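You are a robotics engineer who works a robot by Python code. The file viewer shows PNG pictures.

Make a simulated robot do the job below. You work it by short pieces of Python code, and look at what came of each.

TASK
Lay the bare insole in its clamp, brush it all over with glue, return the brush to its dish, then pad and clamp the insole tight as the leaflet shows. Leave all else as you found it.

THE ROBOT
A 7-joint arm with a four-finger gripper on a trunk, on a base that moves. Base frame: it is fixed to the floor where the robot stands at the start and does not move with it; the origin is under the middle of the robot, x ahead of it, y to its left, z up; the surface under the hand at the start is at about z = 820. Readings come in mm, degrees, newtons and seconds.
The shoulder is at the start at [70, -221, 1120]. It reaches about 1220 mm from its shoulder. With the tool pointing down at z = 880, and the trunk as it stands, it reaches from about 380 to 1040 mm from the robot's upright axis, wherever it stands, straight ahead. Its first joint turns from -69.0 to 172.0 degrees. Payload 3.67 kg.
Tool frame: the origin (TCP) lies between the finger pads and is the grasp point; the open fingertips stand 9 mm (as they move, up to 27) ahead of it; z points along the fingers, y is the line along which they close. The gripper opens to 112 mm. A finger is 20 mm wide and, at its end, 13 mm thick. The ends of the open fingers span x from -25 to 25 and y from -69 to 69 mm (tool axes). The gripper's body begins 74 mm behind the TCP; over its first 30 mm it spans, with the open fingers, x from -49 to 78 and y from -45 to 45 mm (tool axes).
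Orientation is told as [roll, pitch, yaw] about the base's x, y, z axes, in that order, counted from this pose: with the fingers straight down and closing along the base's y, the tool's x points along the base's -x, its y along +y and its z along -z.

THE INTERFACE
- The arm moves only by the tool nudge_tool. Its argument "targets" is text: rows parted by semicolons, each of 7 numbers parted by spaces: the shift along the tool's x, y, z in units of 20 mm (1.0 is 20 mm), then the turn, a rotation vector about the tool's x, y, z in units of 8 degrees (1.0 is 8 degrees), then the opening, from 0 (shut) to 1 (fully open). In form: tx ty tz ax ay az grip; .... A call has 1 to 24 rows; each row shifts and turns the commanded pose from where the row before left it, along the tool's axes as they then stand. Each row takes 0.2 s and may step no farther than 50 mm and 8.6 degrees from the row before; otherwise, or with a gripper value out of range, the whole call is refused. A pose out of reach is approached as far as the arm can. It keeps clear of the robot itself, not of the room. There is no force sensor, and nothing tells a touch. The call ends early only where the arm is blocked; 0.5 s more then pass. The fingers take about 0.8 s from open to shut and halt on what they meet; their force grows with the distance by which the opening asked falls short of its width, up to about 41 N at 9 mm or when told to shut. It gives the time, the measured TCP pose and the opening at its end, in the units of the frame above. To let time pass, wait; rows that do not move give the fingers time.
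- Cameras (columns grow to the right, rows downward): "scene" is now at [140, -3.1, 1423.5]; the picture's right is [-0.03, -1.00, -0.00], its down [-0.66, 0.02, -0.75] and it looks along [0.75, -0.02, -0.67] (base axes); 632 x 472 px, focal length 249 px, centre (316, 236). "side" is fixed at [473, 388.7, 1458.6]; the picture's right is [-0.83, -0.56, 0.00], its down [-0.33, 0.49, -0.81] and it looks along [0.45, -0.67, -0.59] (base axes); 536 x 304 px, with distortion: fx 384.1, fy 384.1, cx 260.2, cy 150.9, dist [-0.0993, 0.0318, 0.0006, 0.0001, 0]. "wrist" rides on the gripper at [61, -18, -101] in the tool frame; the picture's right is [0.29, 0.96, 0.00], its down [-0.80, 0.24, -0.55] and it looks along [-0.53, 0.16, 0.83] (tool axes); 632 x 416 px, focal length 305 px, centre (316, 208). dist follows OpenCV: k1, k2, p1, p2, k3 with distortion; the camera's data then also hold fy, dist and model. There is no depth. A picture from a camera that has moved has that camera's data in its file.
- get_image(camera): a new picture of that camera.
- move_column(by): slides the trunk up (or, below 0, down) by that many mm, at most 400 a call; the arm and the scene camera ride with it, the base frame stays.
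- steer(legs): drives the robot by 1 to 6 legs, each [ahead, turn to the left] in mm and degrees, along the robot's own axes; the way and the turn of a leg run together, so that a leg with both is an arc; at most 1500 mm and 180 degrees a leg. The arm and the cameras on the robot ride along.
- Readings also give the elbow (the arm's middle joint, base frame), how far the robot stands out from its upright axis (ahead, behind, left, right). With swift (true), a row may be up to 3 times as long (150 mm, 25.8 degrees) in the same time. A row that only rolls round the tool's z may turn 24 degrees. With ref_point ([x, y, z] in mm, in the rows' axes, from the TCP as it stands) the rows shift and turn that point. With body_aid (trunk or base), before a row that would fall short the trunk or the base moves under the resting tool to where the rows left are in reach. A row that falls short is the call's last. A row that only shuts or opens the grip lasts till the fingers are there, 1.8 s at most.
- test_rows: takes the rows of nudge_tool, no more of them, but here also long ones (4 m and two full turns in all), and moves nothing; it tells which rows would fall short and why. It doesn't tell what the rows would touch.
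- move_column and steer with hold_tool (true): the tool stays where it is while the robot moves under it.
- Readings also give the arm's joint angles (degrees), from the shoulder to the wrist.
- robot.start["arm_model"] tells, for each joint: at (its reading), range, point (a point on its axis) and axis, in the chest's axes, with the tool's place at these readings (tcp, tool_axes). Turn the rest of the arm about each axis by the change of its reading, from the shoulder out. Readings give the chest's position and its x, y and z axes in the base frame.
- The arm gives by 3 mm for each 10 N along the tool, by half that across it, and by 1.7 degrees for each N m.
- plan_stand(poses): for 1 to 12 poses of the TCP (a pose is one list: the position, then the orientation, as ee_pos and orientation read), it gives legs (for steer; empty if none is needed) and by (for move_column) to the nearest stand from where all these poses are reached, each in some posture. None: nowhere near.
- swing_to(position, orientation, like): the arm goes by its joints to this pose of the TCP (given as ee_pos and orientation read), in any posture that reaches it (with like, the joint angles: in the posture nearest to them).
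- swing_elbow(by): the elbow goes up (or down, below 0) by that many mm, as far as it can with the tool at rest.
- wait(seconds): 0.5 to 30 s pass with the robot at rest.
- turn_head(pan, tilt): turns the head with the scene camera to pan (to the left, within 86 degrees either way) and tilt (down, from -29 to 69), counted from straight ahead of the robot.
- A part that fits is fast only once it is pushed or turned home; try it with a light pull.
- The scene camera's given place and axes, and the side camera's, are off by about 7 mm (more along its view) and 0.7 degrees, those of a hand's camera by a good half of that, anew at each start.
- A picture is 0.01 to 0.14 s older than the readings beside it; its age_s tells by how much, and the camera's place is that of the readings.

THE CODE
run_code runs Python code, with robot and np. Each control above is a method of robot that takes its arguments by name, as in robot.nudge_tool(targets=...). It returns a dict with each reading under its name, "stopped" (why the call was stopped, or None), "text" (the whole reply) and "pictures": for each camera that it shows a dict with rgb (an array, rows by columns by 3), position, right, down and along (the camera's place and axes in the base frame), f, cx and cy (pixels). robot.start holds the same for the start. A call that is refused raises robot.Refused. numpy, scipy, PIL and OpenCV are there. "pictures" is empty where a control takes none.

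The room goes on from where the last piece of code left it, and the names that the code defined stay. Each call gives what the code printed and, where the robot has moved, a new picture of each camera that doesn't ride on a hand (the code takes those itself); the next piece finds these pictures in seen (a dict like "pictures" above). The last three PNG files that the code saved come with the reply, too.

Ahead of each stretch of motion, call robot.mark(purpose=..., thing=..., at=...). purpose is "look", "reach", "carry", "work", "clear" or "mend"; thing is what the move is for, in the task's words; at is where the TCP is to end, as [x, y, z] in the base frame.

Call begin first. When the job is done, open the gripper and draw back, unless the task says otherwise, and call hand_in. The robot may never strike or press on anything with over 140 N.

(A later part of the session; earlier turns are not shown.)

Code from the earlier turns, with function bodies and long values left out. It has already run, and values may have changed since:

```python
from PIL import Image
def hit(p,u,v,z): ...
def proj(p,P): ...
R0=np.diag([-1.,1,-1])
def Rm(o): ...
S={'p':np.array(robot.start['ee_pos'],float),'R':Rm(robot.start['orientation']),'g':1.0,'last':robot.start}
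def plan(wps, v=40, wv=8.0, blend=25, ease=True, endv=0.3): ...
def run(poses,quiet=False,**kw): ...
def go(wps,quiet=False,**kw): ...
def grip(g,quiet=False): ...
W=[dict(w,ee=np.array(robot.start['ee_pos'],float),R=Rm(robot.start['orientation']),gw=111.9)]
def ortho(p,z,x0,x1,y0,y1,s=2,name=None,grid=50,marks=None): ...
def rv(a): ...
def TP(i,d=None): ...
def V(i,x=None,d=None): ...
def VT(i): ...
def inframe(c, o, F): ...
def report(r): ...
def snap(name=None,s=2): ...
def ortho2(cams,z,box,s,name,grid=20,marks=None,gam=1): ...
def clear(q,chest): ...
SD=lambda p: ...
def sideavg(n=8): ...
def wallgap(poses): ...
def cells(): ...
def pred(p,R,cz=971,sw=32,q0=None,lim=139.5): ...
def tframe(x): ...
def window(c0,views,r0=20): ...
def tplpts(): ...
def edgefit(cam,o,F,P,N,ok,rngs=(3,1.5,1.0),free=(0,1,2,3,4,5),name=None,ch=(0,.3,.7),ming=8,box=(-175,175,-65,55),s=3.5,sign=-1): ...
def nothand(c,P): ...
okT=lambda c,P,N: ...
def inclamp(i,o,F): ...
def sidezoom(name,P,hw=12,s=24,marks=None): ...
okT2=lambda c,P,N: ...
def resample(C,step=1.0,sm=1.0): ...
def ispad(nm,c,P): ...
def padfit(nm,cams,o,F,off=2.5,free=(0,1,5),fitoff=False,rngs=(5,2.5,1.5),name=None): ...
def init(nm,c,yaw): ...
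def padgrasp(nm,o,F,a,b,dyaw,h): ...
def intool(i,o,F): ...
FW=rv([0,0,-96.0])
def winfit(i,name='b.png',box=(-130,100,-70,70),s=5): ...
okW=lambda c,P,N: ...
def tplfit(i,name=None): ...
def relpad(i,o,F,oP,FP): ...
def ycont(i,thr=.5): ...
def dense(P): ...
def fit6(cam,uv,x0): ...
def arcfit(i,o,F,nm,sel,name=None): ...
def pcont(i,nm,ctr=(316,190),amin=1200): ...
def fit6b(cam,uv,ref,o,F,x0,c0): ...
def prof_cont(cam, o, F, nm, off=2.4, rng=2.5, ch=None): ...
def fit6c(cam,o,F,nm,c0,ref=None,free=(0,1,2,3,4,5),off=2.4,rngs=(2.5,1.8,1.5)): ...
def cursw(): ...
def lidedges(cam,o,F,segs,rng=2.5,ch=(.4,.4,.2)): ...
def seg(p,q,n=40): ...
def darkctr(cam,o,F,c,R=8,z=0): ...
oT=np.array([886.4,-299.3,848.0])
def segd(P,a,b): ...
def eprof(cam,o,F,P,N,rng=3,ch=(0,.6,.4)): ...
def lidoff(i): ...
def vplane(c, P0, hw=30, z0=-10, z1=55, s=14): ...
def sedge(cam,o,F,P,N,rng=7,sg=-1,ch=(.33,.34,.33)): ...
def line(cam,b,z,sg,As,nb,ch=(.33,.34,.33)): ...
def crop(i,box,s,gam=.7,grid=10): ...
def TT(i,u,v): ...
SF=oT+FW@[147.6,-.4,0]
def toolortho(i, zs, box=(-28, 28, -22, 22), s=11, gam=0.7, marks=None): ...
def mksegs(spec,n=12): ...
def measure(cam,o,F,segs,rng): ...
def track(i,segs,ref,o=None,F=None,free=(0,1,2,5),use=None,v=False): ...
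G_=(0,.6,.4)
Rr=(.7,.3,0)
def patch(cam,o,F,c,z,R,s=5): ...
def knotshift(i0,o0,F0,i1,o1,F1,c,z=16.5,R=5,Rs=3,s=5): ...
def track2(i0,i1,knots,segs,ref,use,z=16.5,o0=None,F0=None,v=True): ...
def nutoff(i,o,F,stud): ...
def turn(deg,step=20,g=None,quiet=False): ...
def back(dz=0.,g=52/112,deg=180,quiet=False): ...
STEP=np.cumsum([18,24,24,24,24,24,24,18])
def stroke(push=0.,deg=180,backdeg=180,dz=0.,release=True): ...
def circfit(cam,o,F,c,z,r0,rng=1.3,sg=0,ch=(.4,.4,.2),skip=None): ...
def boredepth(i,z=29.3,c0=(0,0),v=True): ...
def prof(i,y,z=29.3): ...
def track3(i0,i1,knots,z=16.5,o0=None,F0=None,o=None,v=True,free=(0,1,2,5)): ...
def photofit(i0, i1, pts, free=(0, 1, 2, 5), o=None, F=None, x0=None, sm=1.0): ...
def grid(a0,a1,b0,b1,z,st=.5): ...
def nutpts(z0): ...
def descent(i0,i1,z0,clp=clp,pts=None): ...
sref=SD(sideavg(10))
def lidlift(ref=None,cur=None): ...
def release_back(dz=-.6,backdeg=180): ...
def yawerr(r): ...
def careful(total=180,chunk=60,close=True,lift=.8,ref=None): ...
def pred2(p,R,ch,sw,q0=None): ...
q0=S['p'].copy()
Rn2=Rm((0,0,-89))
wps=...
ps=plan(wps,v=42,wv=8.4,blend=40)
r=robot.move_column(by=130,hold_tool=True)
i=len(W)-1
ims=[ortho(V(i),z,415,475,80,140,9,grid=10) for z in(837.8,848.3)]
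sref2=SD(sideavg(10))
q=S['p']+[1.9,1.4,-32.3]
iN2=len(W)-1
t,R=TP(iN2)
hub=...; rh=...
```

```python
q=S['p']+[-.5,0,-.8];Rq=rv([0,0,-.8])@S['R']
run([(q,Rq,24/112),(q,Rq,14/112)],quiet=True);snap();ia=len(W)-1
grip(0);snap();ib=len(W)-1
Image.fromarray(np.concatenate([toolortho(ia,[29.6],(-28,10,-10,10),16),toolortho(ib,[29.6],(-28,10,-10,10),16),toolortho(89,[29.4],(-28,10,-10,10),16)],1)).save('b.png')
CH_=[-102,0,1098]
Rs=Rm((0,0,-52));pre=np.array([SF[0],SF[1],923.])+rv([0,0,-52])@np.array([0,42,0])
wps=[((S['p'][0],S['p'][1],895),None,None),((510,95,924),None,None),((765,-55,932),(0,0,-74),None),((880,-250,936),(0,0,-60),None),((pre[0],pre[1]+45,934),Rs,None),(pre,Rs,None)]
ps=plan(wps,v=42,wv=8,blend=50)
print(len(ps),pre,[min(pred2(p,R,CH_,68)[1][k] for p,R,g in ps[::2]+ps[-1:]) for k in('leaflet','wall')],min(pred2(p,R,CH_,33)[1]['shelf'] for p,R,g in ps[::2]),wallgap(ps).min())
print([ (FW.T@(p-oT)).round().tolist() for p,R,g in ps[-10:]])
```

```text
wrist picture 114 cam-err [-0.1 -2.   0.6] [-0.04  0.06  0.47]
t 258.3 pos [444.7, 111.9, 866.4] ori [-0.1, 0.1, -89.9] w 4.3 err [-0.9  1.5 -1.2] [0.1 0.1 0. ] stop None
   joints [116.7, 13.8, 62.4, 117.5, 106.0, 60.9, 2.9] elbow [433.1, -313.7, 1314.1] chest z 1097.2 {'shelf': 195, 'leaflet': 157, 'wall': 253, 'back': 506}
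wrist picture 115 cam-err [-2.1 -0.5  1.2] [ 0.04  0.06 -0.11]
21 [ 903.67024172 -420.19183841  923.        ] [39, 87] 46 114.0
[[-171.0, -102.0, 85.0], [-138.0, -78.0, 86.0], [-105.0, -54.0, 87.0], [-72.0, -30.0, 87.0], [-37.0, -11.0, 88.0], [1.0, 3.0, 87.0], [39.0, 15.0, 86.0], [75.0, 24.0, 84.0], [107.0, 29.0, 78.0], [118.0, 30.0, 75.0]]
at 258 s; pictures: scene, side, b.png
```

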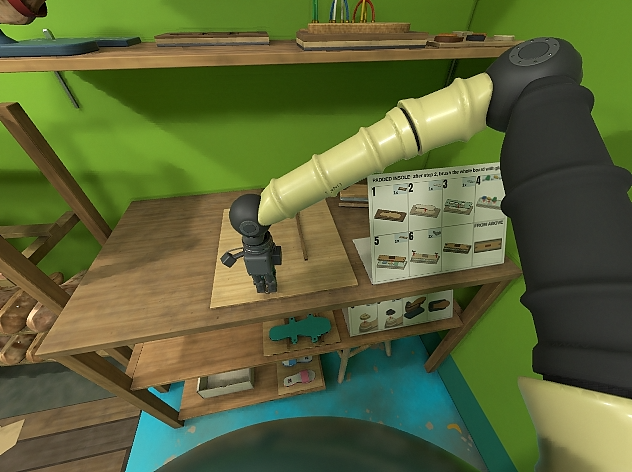

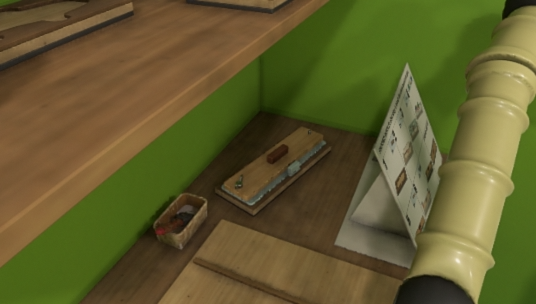

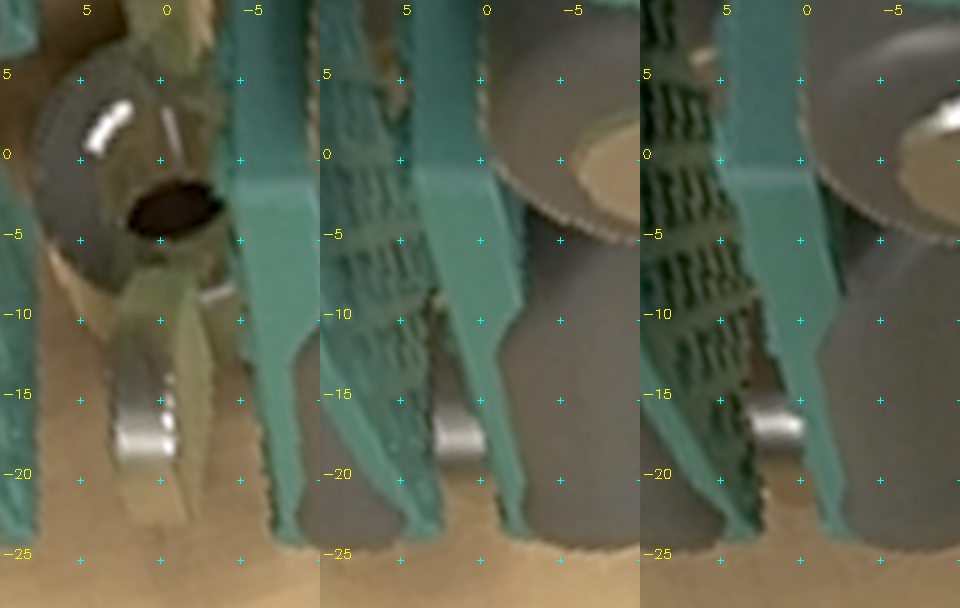

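```python
nutb=np.array([.25,0,40.4])
robot.mark(purpose='carry',thing='second wing nut',at=[870.6,-446,910])
run(ps);print(cursw())
snap('a.png');iF=len(W)-1
ortho2([inframe(V(iF),oT,FW)],18,(40,185,-66,55),7,'b.png',grid=10,gam=.8)
ims=[ortho(inframe(V(iF),oT,FW),z,136,160,-12,12,20,grid=5) for z in(18,26.8)]
Image.fromarray((255*(np.concatenate(ims,1)/255.)**.7).astype(np.uint8)).save('c.png');print(inframe(V(iF),oT,FW)['position'])
```

```text
t 262.9 pos [906.3, -417.6, 922.0] ori [0.5, 0.1, -51.9] w 4.3 err [ 2.6  2.6 -1. ] [ 0.39 -0.33  0.1 ] stop None
   joints [101.1, 30.8, 66.1, 42.8, 110.1, 84.7, -119.2] elbow [422.0, -458.0, 1174.4] chest z 1097.2 {'shelf': 120, 'leaflet': 35, 'wall': 86, 'back': 134}
69.72126071715692
wrist picture 116 cam-err [ 1.5  2.6 -1.7] [ 0.34 -0.35  0.16]
[ 83.32647955 -24.53628931 172.38103187]
at 263 s; pictures: scene, side, a.png, b.png, c.png
```

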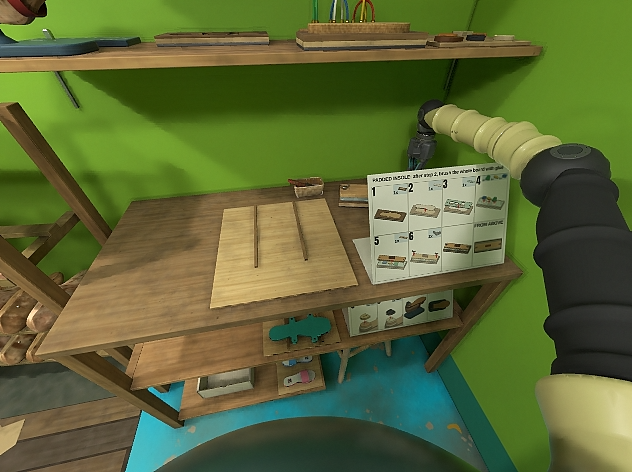

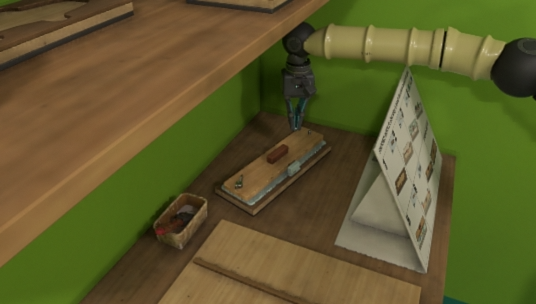

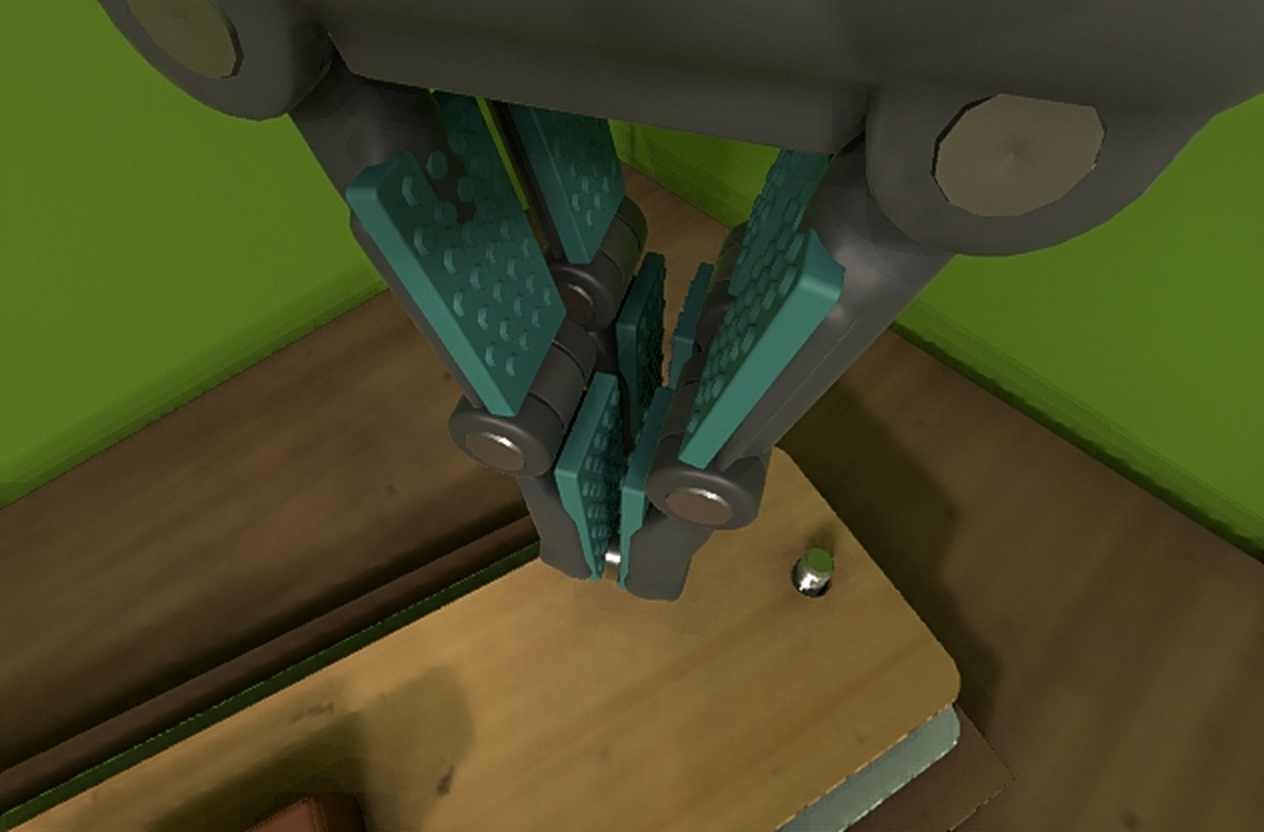

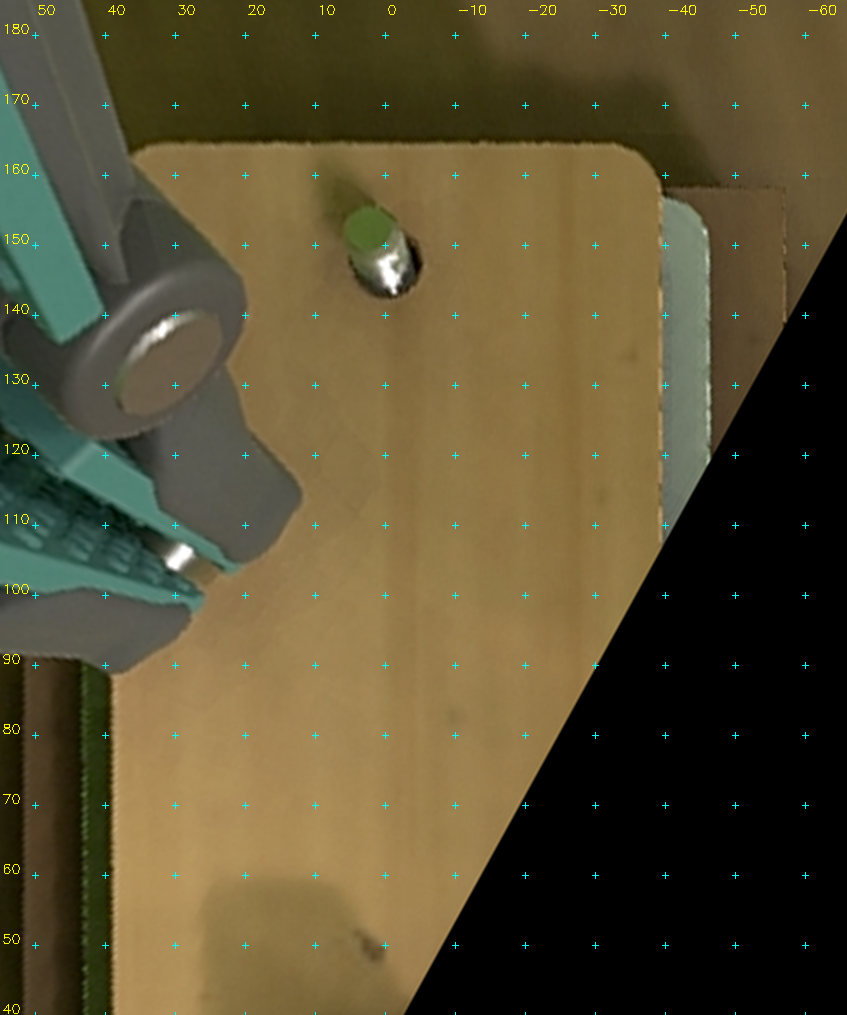

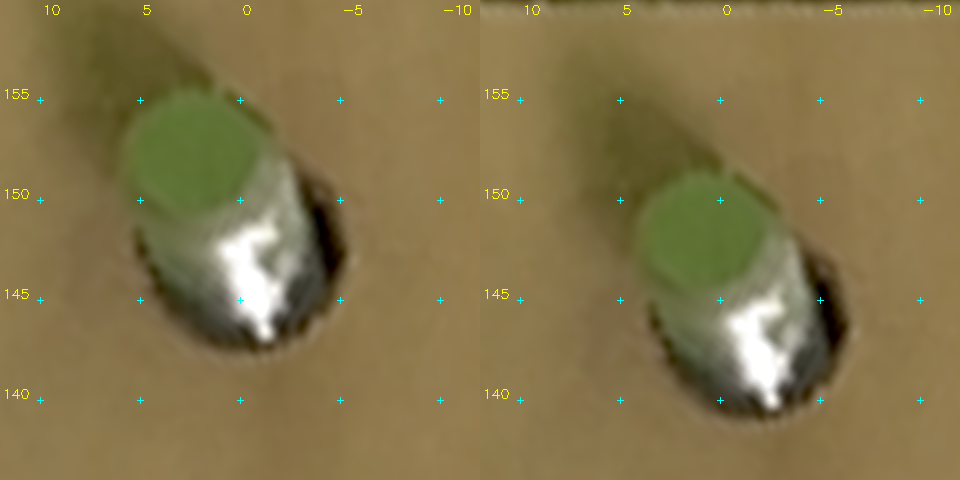

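```python
studF=np.array([147.4,.58,29.0])
t,R=TP(iF);tgt=oT+FW@(studF+[0,0,3.2]);Rq=Rm((0,0,-52))@(R.T@S['R']);Rq=rv([-.35,.3,0])@S['R']
q=S['p']+tgt-(t+Rm((0,0,-52))@nutb);print(q,pred2(q-[0,0,14],Rq,CH_,71)[1])
go([(q+[2,1,1.5],Rq,None),(q,Rq,None)],v=20);print(cursw())
snap('a.png');i=len(W)-1
ortho2([inframe(V(i),oT,FW)],18.5,(60,185,-70,55),7,'b.png',grid=10,gam=.8)
```

```text
[ 869.65598416 -448.72920422  921.93512247] {'shelf': 133, 'leaflet': 26, 'wall': 41, 'back': 172}
t 264.1 pos [871.0, -445.0, 920.5] ori [-0.2, 0.5, -51.8] w 4.3 err [ 1.3  3.7 -1.4] [0.62 0.17 0.2 ] stop None
   joints [103.3, 36.7, 65.2, 51.6, 109.0, 84.0, -116.7] elbow [394.3, -504.0, 1182.7] chest z 1098.0 {'shelf': 120, 'leaflet': 39, 'wall': 44, 'back': 171}
70.40927021213149
wrist picture 117 cam-err [ 0.7  1.9 -0.7] [ 0.37 -0.12  0.13]
at 264 s; pictures: scene, side, a.png, b.png
```

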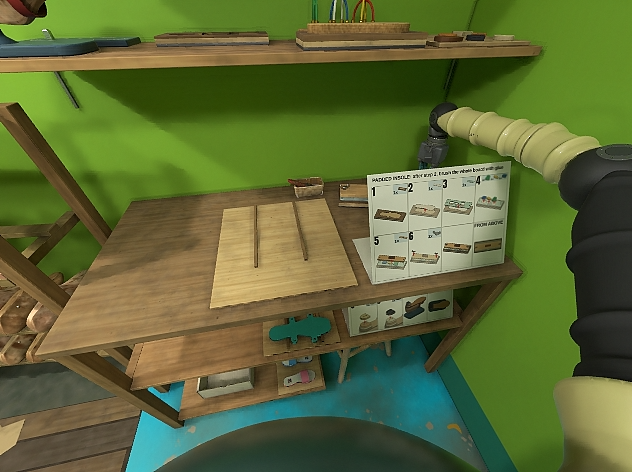

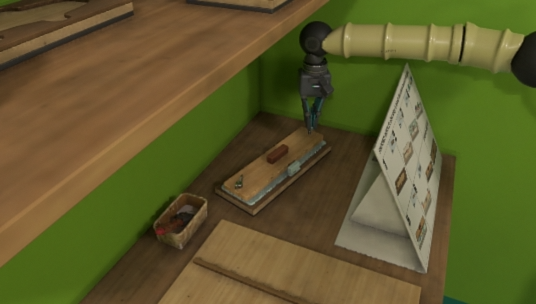

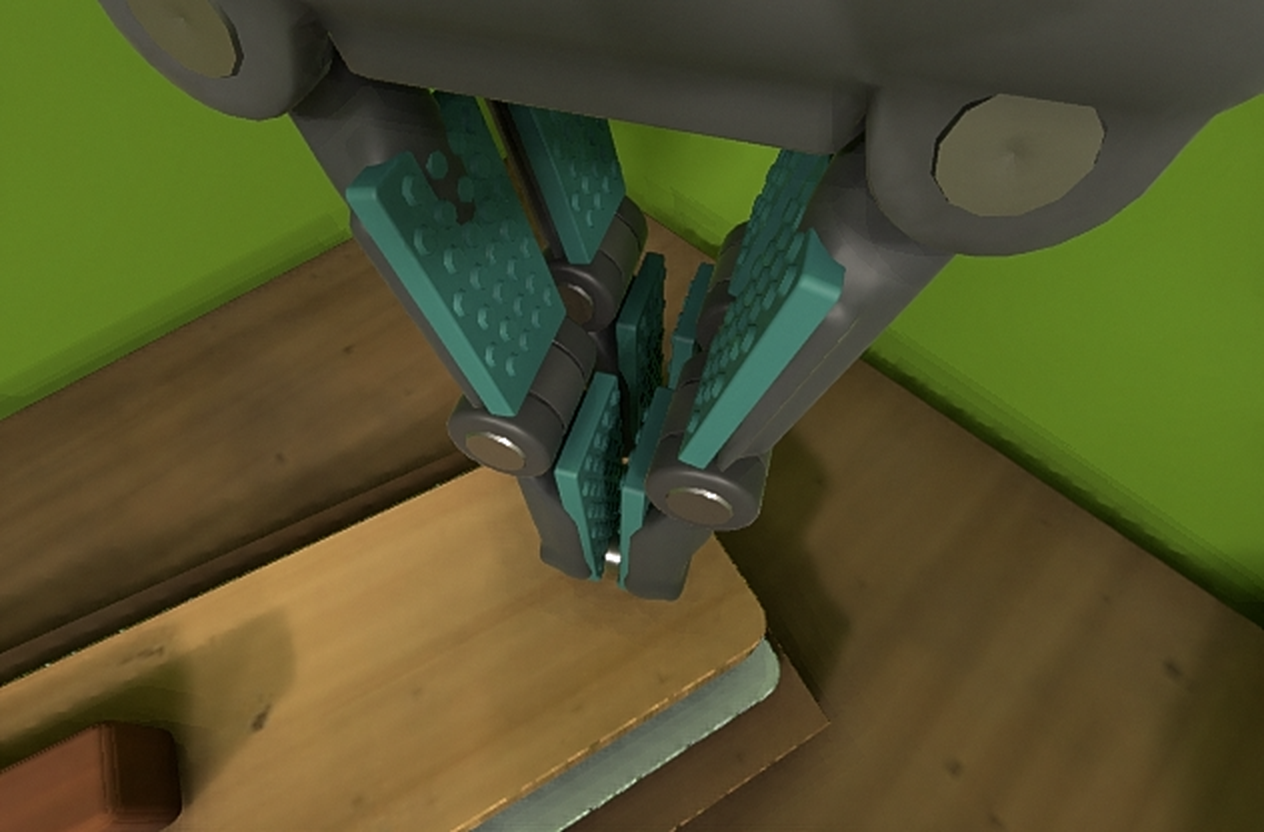

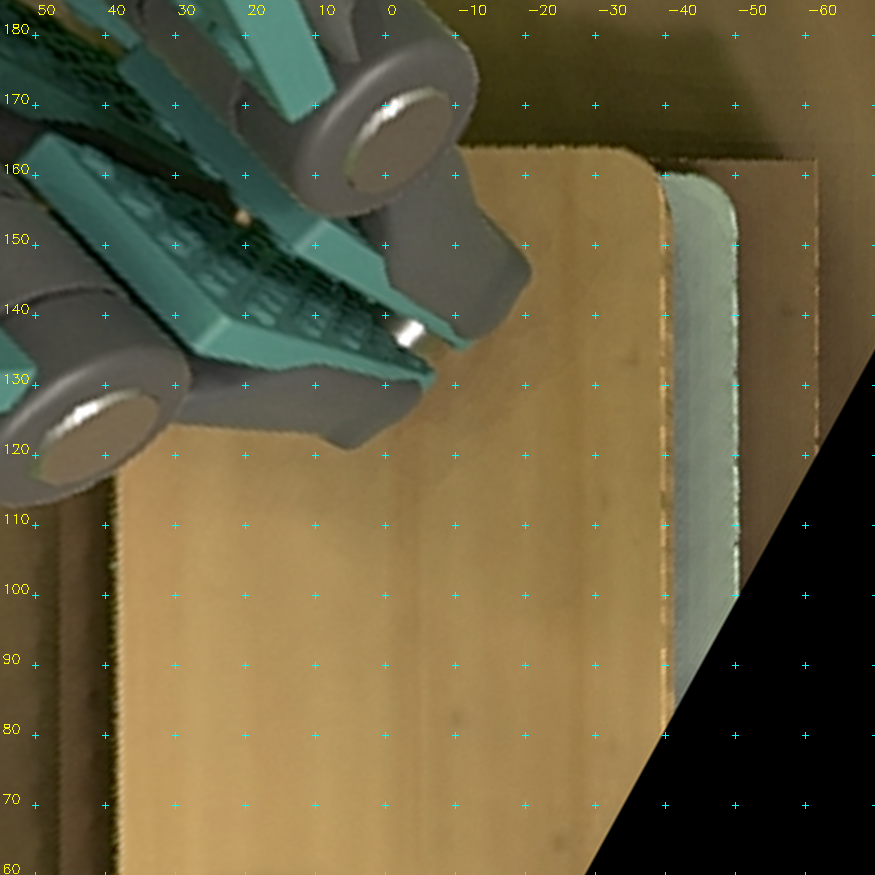

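```python
zl=18.8
farp=np.r_[grid(161,167,-30,-16,zl),grid(45,85,36,40.5,zl),grid(131,138,-38,-32,zl),grid(110,118,-34,-28,zl),grid(79,86,-13,-7,zl),grid(46,54,-1,6,zl),grid(105,118,-30,5,zl,1),grid(130,150,-51.5,-46.5,.8),grid(156,166,-38,-30,zl)]
def farpose(i,i0=None,v=True):
    i0=iF if i0 is None else i0
    x,e,m=photofit(i0,i,farp,sm=2.0);x,e,m=photofit(i0,i,farp,x0=x)
    Rz=rv([0,0,x[3]]);F=FW@Rz;o=oT+FW@(m+x[:3]-Rz@m)
    if v: print('fit',x.round(2),e.round(2))
    return o,F
o,F=farpose(117);e=nutoff(117,o,F,studF)
ortho2([inframe(V(iF),oT,FW),inframe(V(117),o,F)],zl,(40,175,-55,45),6,'b.png',grid=10,gam=.9)
segF=mksegs([((164.3,-30,zl),(164.3,-16,zl),(1,0,0),-1,Rr),((50,39,zl),(85,39,zl),(0,1,0),-1,Rr),((130,-49,.8),(148,-49,.8),(0,-1,0),-1,G_)])
print([p.round(2) for p,g in measure(V(iF),oT,FW,segF,1.5)],[p.round(2) for p,g in measure(V(117),o,F,segF,1.5)])
```

```text
fit [-0.33 -0.87  0.3   0.02] 2.93
nut bottom - stud top [ 0.13 -0.47  3.18] tilt [-0.10887 -0.33807]
[array([164.15, -23.  ,  18.8 ]), array([67.5 , 38.65, 18.8 ]), array([139. , -48.8,   0.8])] [array([164.2, -23. ,  18.8]), array([67.5, 38.7, 18.8]), array([139.  , -48.85,   0.8 ])]
at 264 s; pictures: b.png
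```

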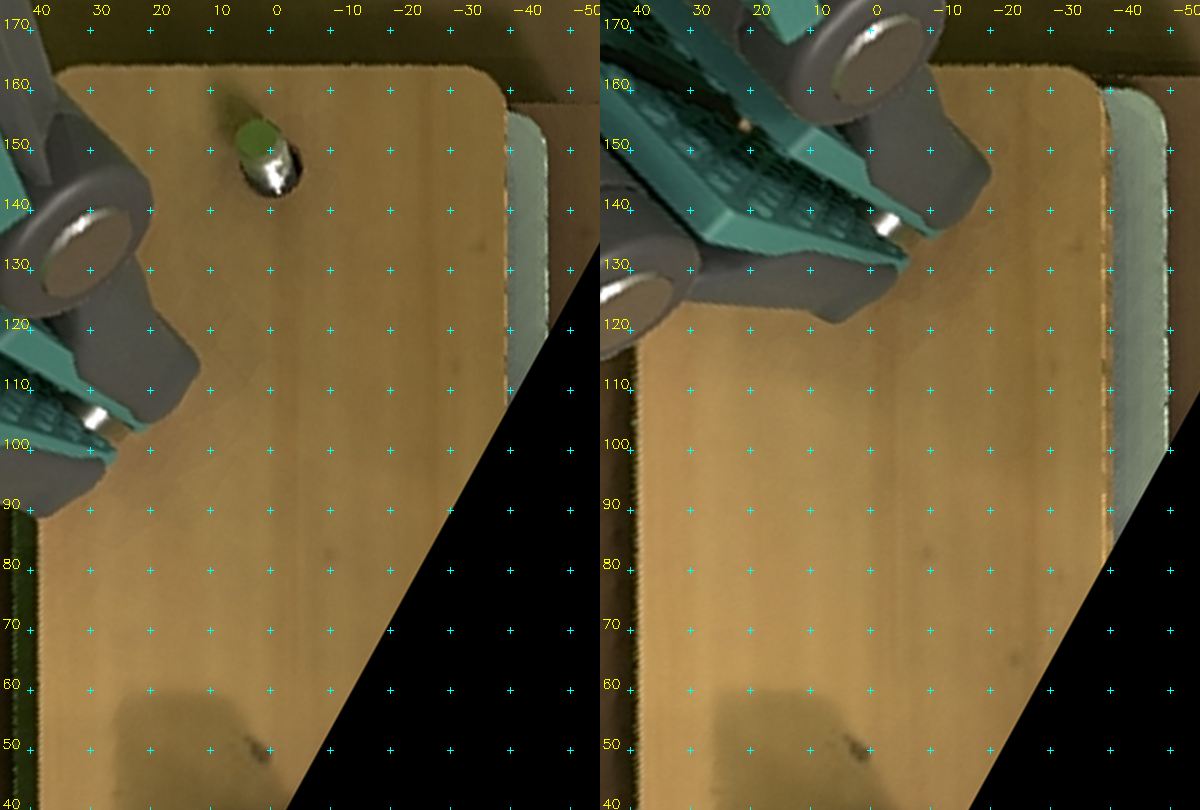

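```python
q0=S['p'].copy();d=FW@np.array([-.1,.45,0])
run([(q0+d+[0,0,-1.5],S['R'],0),(q0+d+[0,0,-3.5],S['R'],0),(q0+d+[0,0,-5.5],S['R'],0),(q0+d+[0,0,-7],S['R'],0)])
snap();i=len(W)-1
o,F=farpose(i);e=nutoff(i,o,F,studF)
Image.fromarray(np.concatenate([toolortho(117,[29.4],(-28,0,-10,10),16),toolortho(i,[29.4],(-28,0,-10,10),16)],1)).save('b.png')
```

```text
t 265.2 pos [870.5, -447.7, 914.6] ori [-0.3, -0.2, -51.9] w 4.3 err [ 0.4  1.  -0.3] [ 0.01 -0.19  0.1 ] stop None
   joints [103.0, 36.8, 65.0, 51.8, 108.7, 83.5, -116.6] elbow [395.4, -507.2, 1181.1] chest z 1098.1 {'shelf': 126, 'leaflet': 34, 'wall': 44, 'back': 172}
wrist picture 118 cam-err [-0.1  1.   0. ] [ 0.14 -0.27  0.18]
fit [ 0.21 -0.69 -0.45 -0.05] 2.69
nut bottom - stud top [ 1.66 -0.59 -2.18] tilt [ 0.28077 -0.04011]
at 265 s; pictures: scene, side, b.png
```

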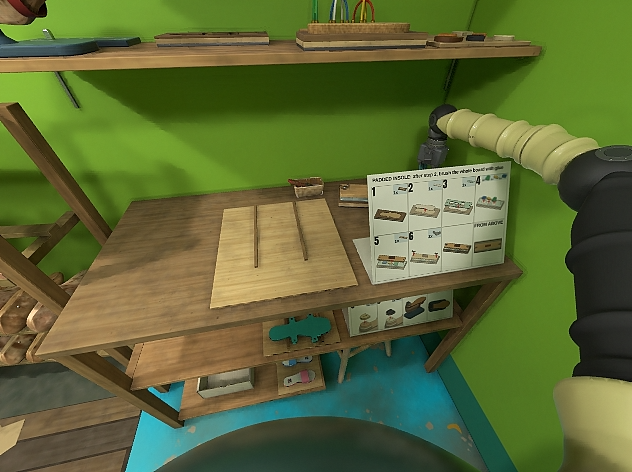

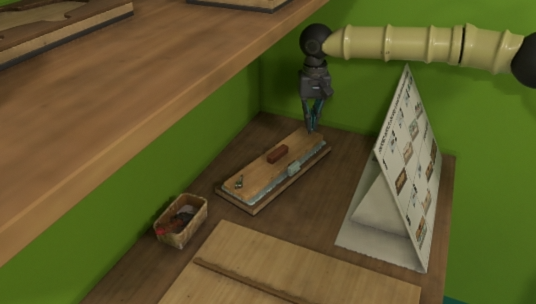

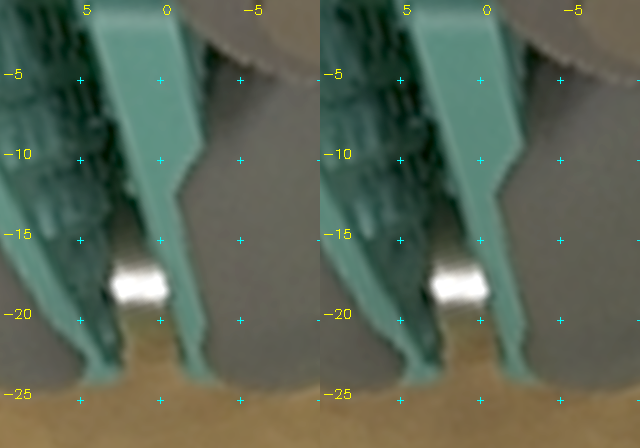

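```python
q0=S['p'].copy();d=FW@np.array([-1.0,.8,0])
run([(q0+d+[0,0,.8],S['R'],0),(q0+d+[0,0,0],S['R'],0)])
snap();i=len(W)-1
o,F=farpose(i);e=nutoff(i,o,F,studF)
run([(S['p']+[0,0,-1.2],S['R'],0),(S['p']+[0,0,-2.4],S['R'],0)])
snap();i=len(W)-1
o,F=farpose(i);e=nutoff(i,o,F,studF)
Image.fromarray(np.concatenate([toolortho(117,[29.4],(-28,0,-10,10),16),toolortho(i,[29.4],(-28,0,-10,10),16)],1)).save('b.png')
```

```text
t 266.1 pos [872.0, -446.2, 911.2] ori [-0.2, 0.0, -51.9] w 4.3 err [ 1.   1.6 -3.7] [ 0.23 -0.14  0.1 ] stop None
   joints [102.8, 36.6, 65.0, 51.6, 108.7, 83.5, -116.6] elbow [395.9, -504.8, 1181.5] chest z 1098.0 {'shelf': 127, 'leaflet': 32, 'wall': 45, 'back': 170}
wrist picture 119 cam-err [-0.1  0.9 -2.5] [ 0.04 -0.23  0.17]
fit [-0.2  -0.4  -0.46 -0.03] 2.47
nut bottom - stud top [ 0.76  0.15 -5.1 ] tilt [ 0.2292  -0.09168]
t 266.9 pos [871.9, -445.6, 910.9] ori [-0.3, 0.0, -51.9] w 4.3 err [ 0.9  2.2 -1.6] [ 0.17 -0.06  0.1 ] stop None
   joints [102.7, 36.6, 65.0, 51.5, 108.7, 83.3, -116.6] elbow [395.7, -506.6, 1181.7] chest z 1098.0 {'shelf': 128, 'leaflet': 31, 'wall': 45, 'back': 170}
wrist picture 120 cam-err [ 0.3  0.6 -2.1] [ 0.16 -0.11  0.1 ]
fit [-0.52 -0.74  0.47 -0.04] 2.74
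nut bottom - stud top [ 0.92  0.54 -7.22] tilt [ 0.20628 -0.18909]
at 267 s; pictures: scene, side, b.png
```

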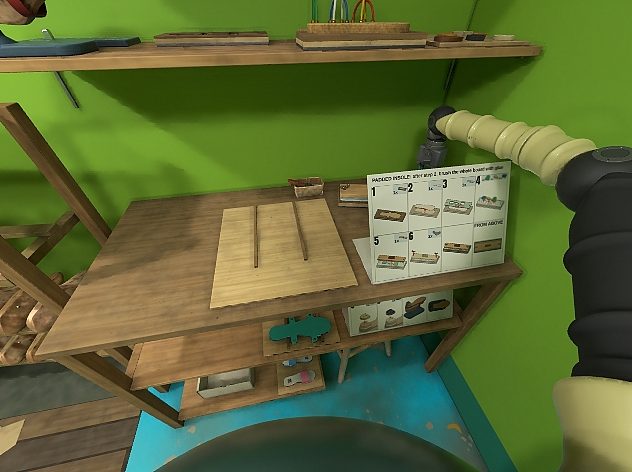

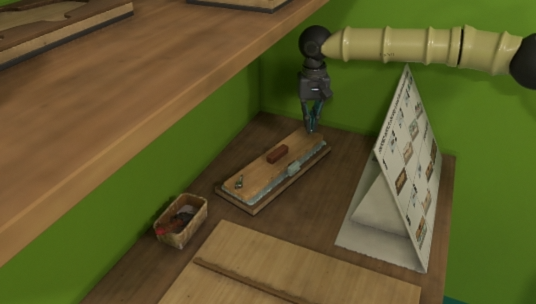

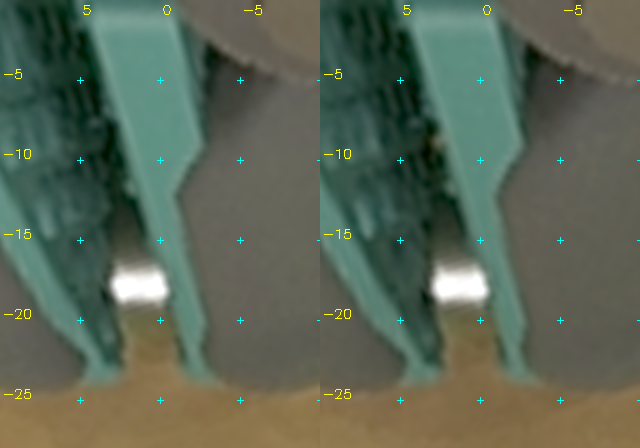

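```python
robot.mark(purpose='work',thing='second wing nut',at=[871,-446,906])
run([(S['p']+[0,0,-2],S['R'],0)],quiet=True)
snap();i=len(W)-1
o,F=farpose(i);e=nutoff(i,o,F,studF)
r=turn(231,21);print(cursw(),yawerr(r));lidlift(sref2)
snap()
p2=S['p']+[0,0,1.3];R1=S['R'].copy()
run([(p2,R1,0),(p2,R1,52/112)],quiet=True)
snap();iO2=len(W)-1
run([(p2,rv([0,0,a])@R1,52/112) for a in STEP[:5]]);print(cursw())
```

```text
wrist picture 121 cam-err [ 0.3  0.5 -0.1] [ 0.14 -0.1   0.11]
fit [-0.53 -0.74  0.45 -0.08] 2.47
nut bottom - stud top [ 0.9   0.54 -7.2 ] tilt [ 0.21774 -0.19482]
t 269.9 pos [872.0, -444.6, 909.4] ori [-0.4, -0.1, 77.1] w 4.3 err [ 1.   3.2 -1.1] [0.02 0.05 0.1 ] stop None
   joints [110.1, 32.6, 44.2, 52.4, 125.4, 74.9, 111.0] elbow [399.3, -479.8, 1234.0] chest z 1101.7 {'shelf': 109, 'leaflet': 56, 'wall': 74, 'back': 174}
51.96623817455822 0.09972725505718713
apparent rise: lid far end, handle, clamp edge [np.float64(0.0), np.float64(0.25), np.float64(-0.25)]
wrist picture 122 cam-err [ 0.5  2.8 -2. ] [0.2  0.13 0.12]
wrist picture 123 cam-err [ 1.3  2.5 -0.8] [0.26 0.19 0.01]
t 272.1 pos [871.8, -446.8, 909.3] ori [-0.8, -0.1, -168.7] w 51.7 err [ 0.8  1.  -2.5] [0.34 0.08 0.3 ] stop None
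   joints [105.4, 35.4, 57.1, 51.5, 115.7, 80.0, -1.3] elbow [398.6, -498.3, 1198.2] chest z 1101.6 {'shelf': 122, 'leaflet': 41, 'wall': 53, 'back': 171}
63.29616314808214
at 272 s; pictures: scene, side
```

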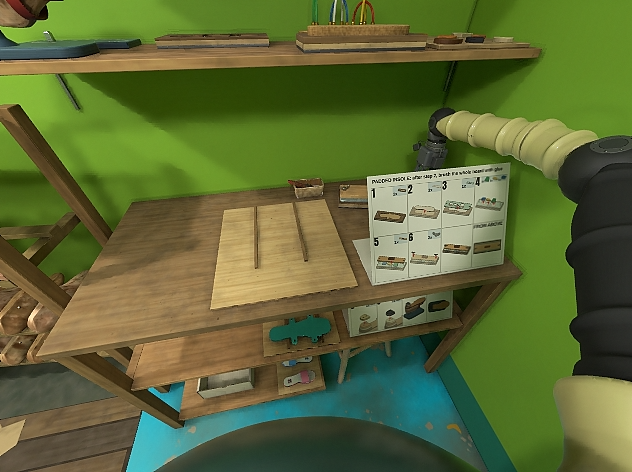

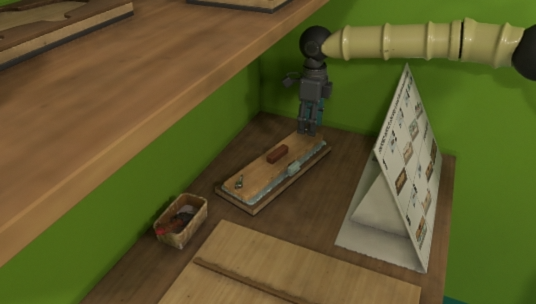

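```python
p2=S['p']+[0,0,.3]
run([(S['p'].copy(),rv([0,0,24])@S['R'],52/112),(S['p'].copy(),rv([0,0,48])@S['R'],52/112),(S['p'].copy(),rv([0,0,60])@S['R'],52/112),(p2,Rm((0,0,-103)),52/112)]);print(cursw())
snap('a.png');i=len(W)-1;prev=i
boredepth(i);boredepth(iO2)
Image.fromarray(np.concatenate([toolortho(k,[29.3],(-24,28,-16,16),12) for k in (99,iO2,i)],1)).save('b.png')
ortho2([inframe(V(i),oT,FW)],18.5,(60,185,-70,65),7,'c.png',grid=10,gam=.8)
```

```text
t 273.3 pos [872.0, -445.5, 910.9] ori [0.2, 0.2, -102.8] w 51.7 err [ 1.   2.3 -1.2] [ 0.15 -0.24  0.2 ] stop None
   joints [102.8, 36.8, 64.3, 52.0, 109.3, 82.3, -65.7] elbow [396.1, -507.9, 1185.4] chest z 1101.3 {'shelf': 128, 'leaflet': 32, 'wall': 44, 'back': 173}
69.49275368888783
wrist picture 124 cam-err [ 0.5  3.4 -1.1] [ 0.08 -0.18  0.18]
124 hub [0.54 0.28] 8.05 stud [-0.31  0.  ] 3.61 far edge rel 2.75 rel y -0.27
123 hub [-0.3   0.09] 8.1 stud [-2.14  0.06] 3.4 far edge rel 1.55 rel y -0.03
at 273 s; pictures: scene, side, a.png, b.png, c.png
```

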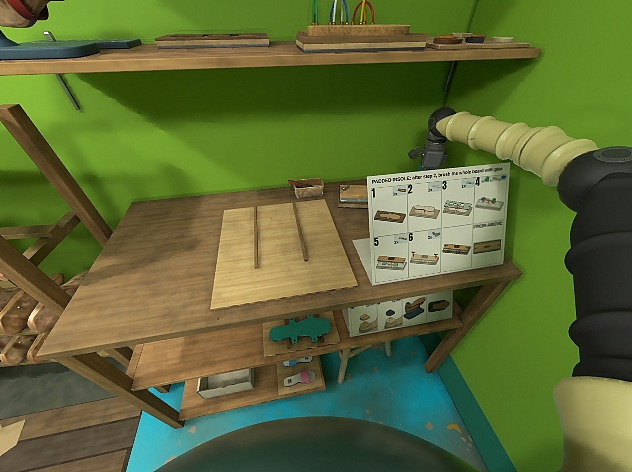

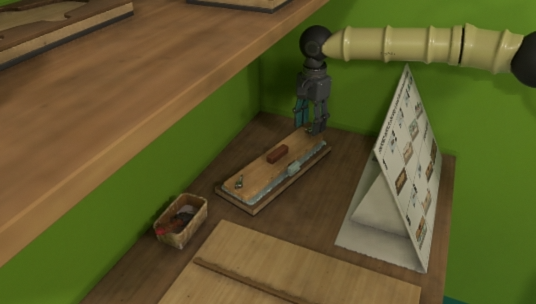

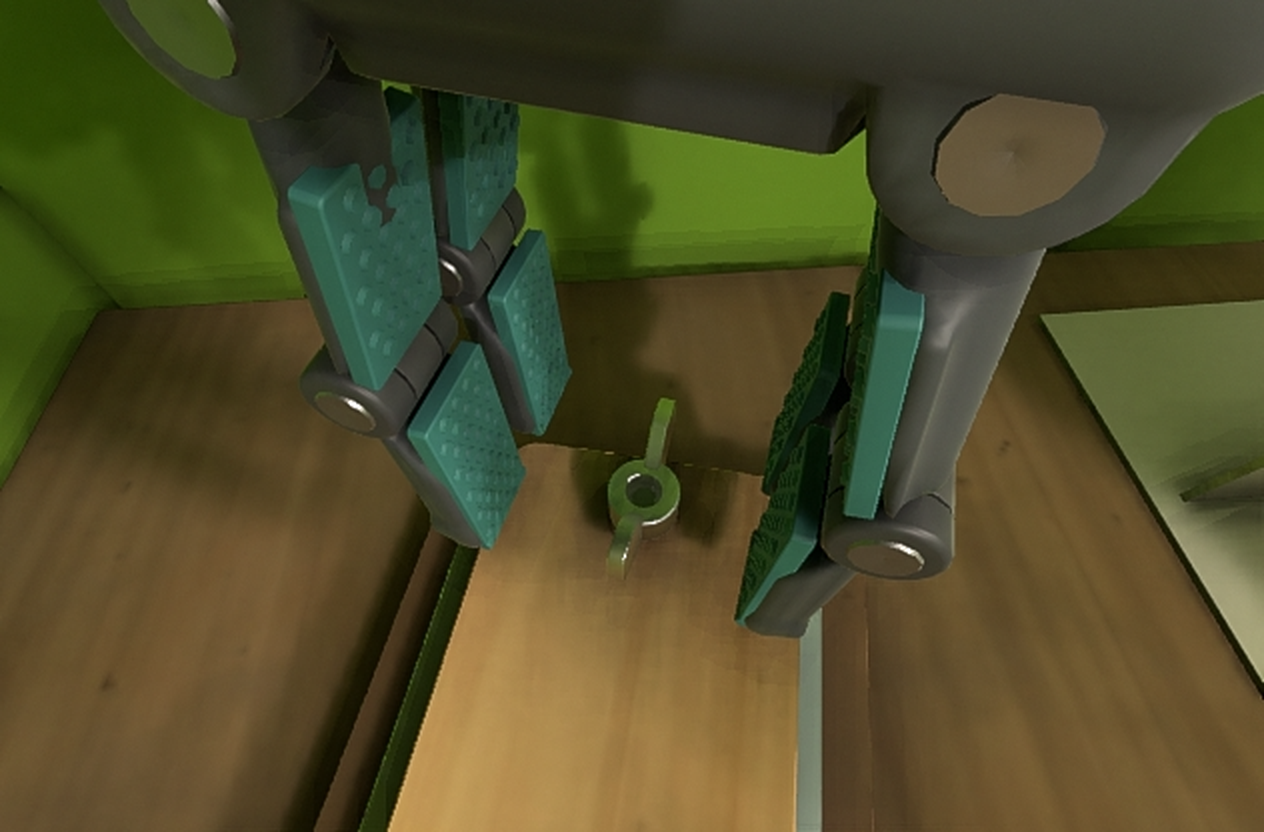

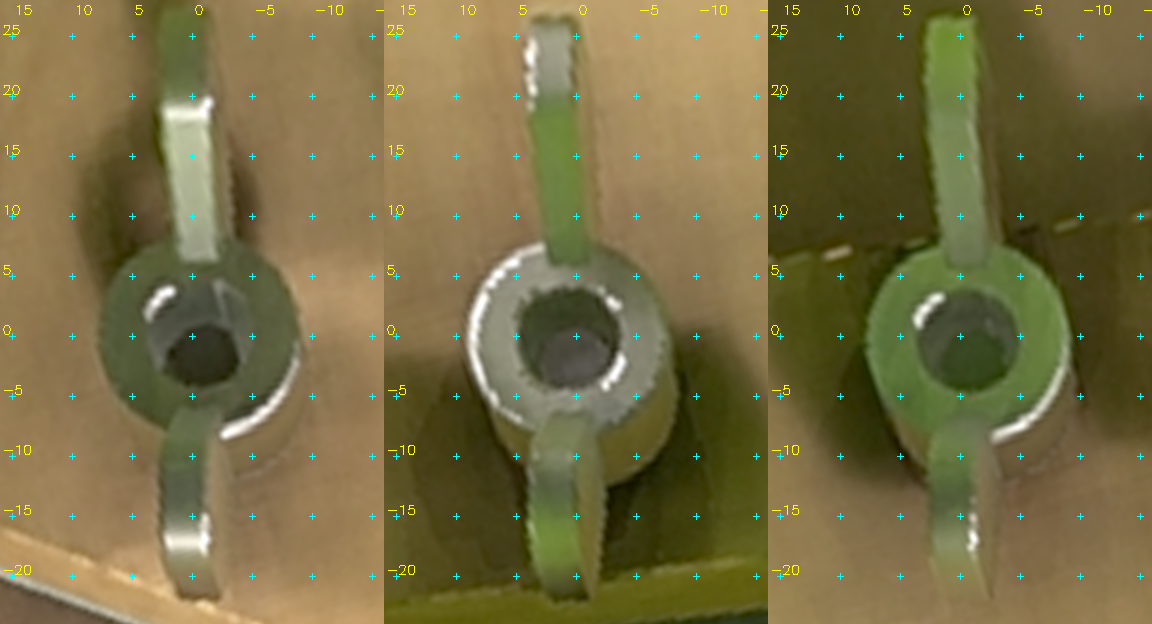

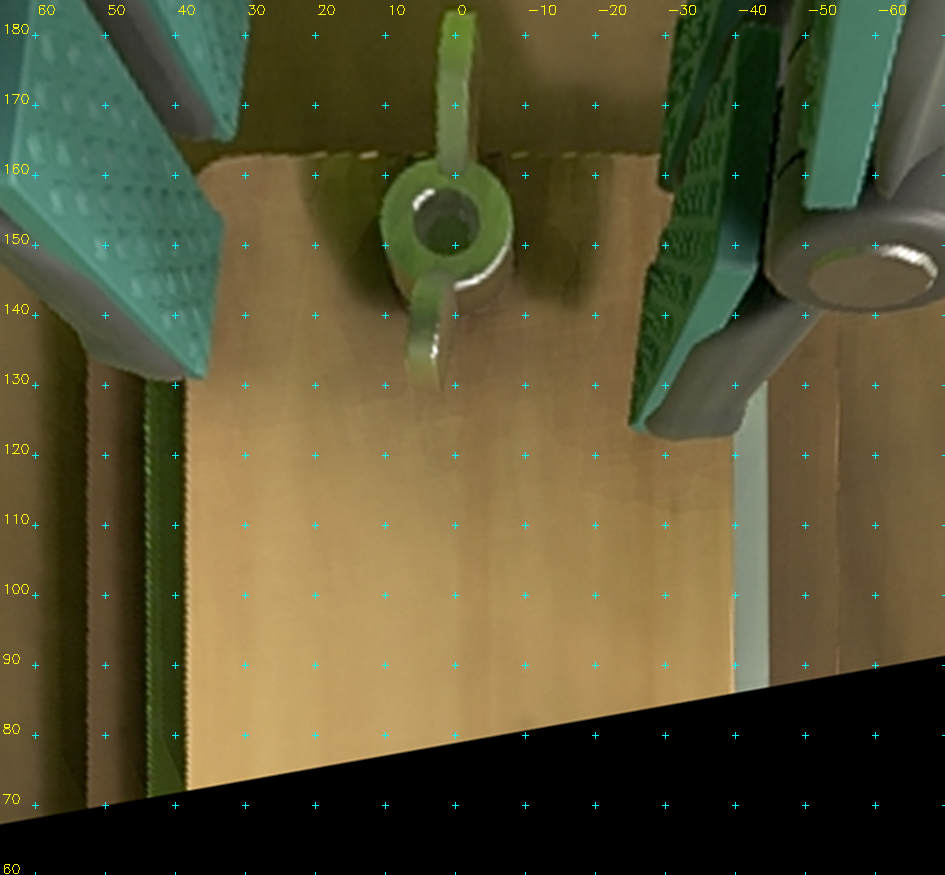

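```python
clpF=np.r_[grid(85,125,36,56,10,1)*[1,1,0]+[0,0,18.5],][:0]
clpF=np.r_[grid(80,125,36,40.5,18.5),grid(90,120,-42,-37,18.5),grid(90,125,-52,-47,0),grid(90,130,-65,-59,-4),grid(85,135,58,64,-4),grid(161,165,14,28,18.5),grid(161,165,-26,-12,18.5)]
def nutptsF(z0,ang,c):
    ax_=rv([0,0,ang])[:,0];ay_=rv([0,0,ang])[:,1];P=[];th=np.radians(np.arange(0,360,4))
    for r in np.arange(6.8,9.3,.3): P.append(np.c_[r*np.cos(th),r*np.sin(th),0*th])
    for s_ in(-1,1):
        for r,h in((10,3.5),(12,6.5),(14,9.5),(16,10.5),(18,10),(19.5,8.5),(20.3,7),(20.8,5),(21.3,4)):
            for y in np.arange(-3,3.1,.4):
                for dr in(-.6,0,.6): P.append((s_*(r+dr)*ax_+y*ay_+[0,0,h])[None])
    return np.concatenate(P)+[c[0],c[1],z0]
def hubc(i,z):
    hub,st,rs=boredepth(i,v=False);uv=proj(inframe(VT(i),np.array([0,0,29.3]),R0),np.r_[hub,0]);return hit(inframe(V(i),oT,FW),*uv,z)
tot2=231
for n_ in range(4):
    r=stroke(release=False);tot2+=180;lag=yawerr(r);o_=lidlift(sref2)
    if lag>.7: print('resistance');break
    release_back(dz=-.9 if n_==0 else -.6)
    snap('a.png');i=len(W)-1;z0=31.5-.62*n_
    descent(prev,i,z0,clp=clpF,pts=nutptsF(z0,-7,hubc(prev,z0)));prev=i
    L=S['last'];cl=clear(L['joint angles'],L['chest position'])
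    if cl['leaflet']<18 or cl['wall']<22: print('elbow close');break
print(tot2)
Image.fromarray(np.concatenate([toolortho(k,[29.3],(-24,28,-16,16),12) for k in (124,i)],1)).save('b.png')
```

```text
t 276.0 pos [870.5, -445.7, 909.2] ori [-0.1, 0.1, 77.0] w 3.9 err [-0.5  2.1 -2.9] [-0.12 -0.07  0.  ] stop None
   joints [111.1, 31.5, 40.7, 52.1, 128.6, 74.0, 109.9] elbow [400.6, -472.5, 1240.4] chest z 1103.0 {'shelf': 103, 'leaflet': 62, 'wall': 79, 'back': 171}
wrist picture 125 cam-err [ 0.3  2.5 -2.9] [ 0.05 -0.03 -0.03]
apparent rise: lid far end, handle, clamp edge [np.float64(0.0), np.float64(0.25), np.float64(-0.25)]
t 279.0 pos [870.6, -445.9, 909.9] ori [0.4, 0.4, -102.5] w 51.4 err [-0.4  1.9 -1.3] [ 0.3  -0.48  0.5 ] stop None
   joints [104.2, 36.3, 60.5, 52.1, 112.3, 80.7, -66.6] elbow [396.8, -504.4, 1193.4] chest z 1103.1 {'shelf': 124, 'leaflet': 38, 'wall': 48, 'back': 171}
swivel 66.3
wrist picture 126 cam-err [-0.8  2.2 -1.8] [ 0.34 -0.38  0.48]
124 -> 126 nut rel clamp [ 0.32 -0.02 -1.39] yaw 0.1 dz if no side shift -0.79 err 1.72 1.67 clamp shift [ 0.66 -1.61 -0.15  0.02]
t 281.7 pos [871.8, -445.7, 907.9] ori [0.1, 0.1, 77.2] w 4.0 err [ 0.8  2.1 -3.3] [-0.08  0.12  0.2 ] stop None
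   joints [111.9, 30.7, 38.6, 51.8, 130.6, 74.0, 109.0] elbow [404.7, -464.4, 1243.7] chest z 1095.3 {'shelf': 105, 'leaflet': 60, 'wall': 79, 'back': 171}
wrist picture 127 cam-err [ 2.   1.6 -2.5] [-0.06  0.09  0.13]
apparent rise: lid far end, handle, clamp edge [np.float64(0.25), np.float64(0.5), np.float64(0.25)]
t 284.4 pos [871.9, -446.2, 908.1] ori [-0.1, 0.2, -102.7] w 51.3 err [ 0.9  1.6 -2.5] [0.22 0.05 0.3 ] stop None
   joints [104.9, 35.9, 59.4, 51.6, 113.3, 81.0, -66.7] elbow [396.9, -502.5, 1192.0] chest z 1095.3 {'shelf': 126, 'leaflet': 36, 'wall': 50, 'back': 172}
swivel 65.4
wrist picture 128 cam-err [-0.5  1.6 -2.5] [0.29 0.07 0.27]
126 -> 128 nut rel clamp [-0.19  0.02 -0.13] yaw -0.1 dz if no side shift -0.47 err 1.6 1.97 clamp shift [-0.48  1.28 -0.25  0.15]
t 287.1 pos [872.2, -445.3, 907.8] ori [-0.1, 0.0, 77.0] w 4.2 err [ 1.2  2.5 -2.8] [-0.02 -0.1  -0.  ] stop None
   joints [111.7, 31.0, 39.5, 52.0, 129.8, 74.0, 109.6] elbow [401.1, -471.5, 1237.0] chest z 1096.3 {'shelf': 104, 'leaflet': 61, 'wall': 78, 'back': 170}
wrist picture 129 cam-err [ 1.4  1.7 -3.2] [ 0.12  0.03 -0.06]
apparent rise: lid far end, handle, clamp edge [np.float64(0.75), np.float64(0.5), np.float64(0.25)]
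t 290.1 pos [871.0, -446.6, 907.6] ori [-0.1, 0.2, -102.8] w 51.9 err [-0.   1.2 -2.4] [0.22 0.05 0.2 ] stop None
   joints [104.8, 35.8, 59.2, 51.6, 113.5, 80.8, -66.6] elbow [394.6, -501.6, 1190.1] chest z 1098.1 {'shelf': 125, 'leaflet': 37, 'wall': 50, 'back': 171}
swivel 65.1
wrist picture 130 cam-err [-0.9  1.9 -2.5] [0.08 0.07 0.01]
128 -> 130 nut rel clamp [-0.05  0.08 -0.62] yaw -0.3 dz if no side shift -0.69 err 1.21 1.15 clamp shift [ 0.28 -0.67 -0.01 -0.06]
t 292.8 pos [871.9, -444.7, 907.2] ori [0.2, 0.1, 77.1] w 3.9 err [ 0.9  3.1 -2.8] [-0.05  0.22  0.1 ] stop None
   joints [112.1, 30.4, 38.1, 51.6, 131.2, 74.0, 109.0] elbow [402.2, -466.1, 1239.6] chest z 1094.5 {'shelf': 103, 'leaflet': 62, 'wall': 80, 'back': 170}
wrist picture 131 cam-err [ 2.   4.1 -2.8] [0.09 0.21 0.08]
apparent rise: lid far end, handle, clamp edge [np.float64(0.75), np.float64(0.75), np.float64(0.5)]
t 295.6 pos [872.0, -446.2, 906.3] ori [0.1, 0.4, -102.8] w 51.7 err [ 1.   1.6 -3.1] [ 0.37 -0.19  0.2 ] stop None
   joints [104.8, 36.0, 59.5, 51.9, 113.3, 80.9, -66.4] elbow [394.6, -501.8, 1190.2] chest z 1094.0 {'shelf': 129, 'leaflet': 33, 'wall': 49, 'back': 171}
swivel 65.5
wrist picture 132 cam-err [-1.1  2.2 -1.2] [ 0.28 -0.07  0.1 ]
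130 -> 132 nut rel clamp [ 0.   -0.09 -0.64] yaw 0.0 dz if no side shift -0.66 err 1.15 1.77 clamp shift [0.31 0.72 0.03 0.12]
951
at 296 s; pictures: scene, side, a.png, b.png
```

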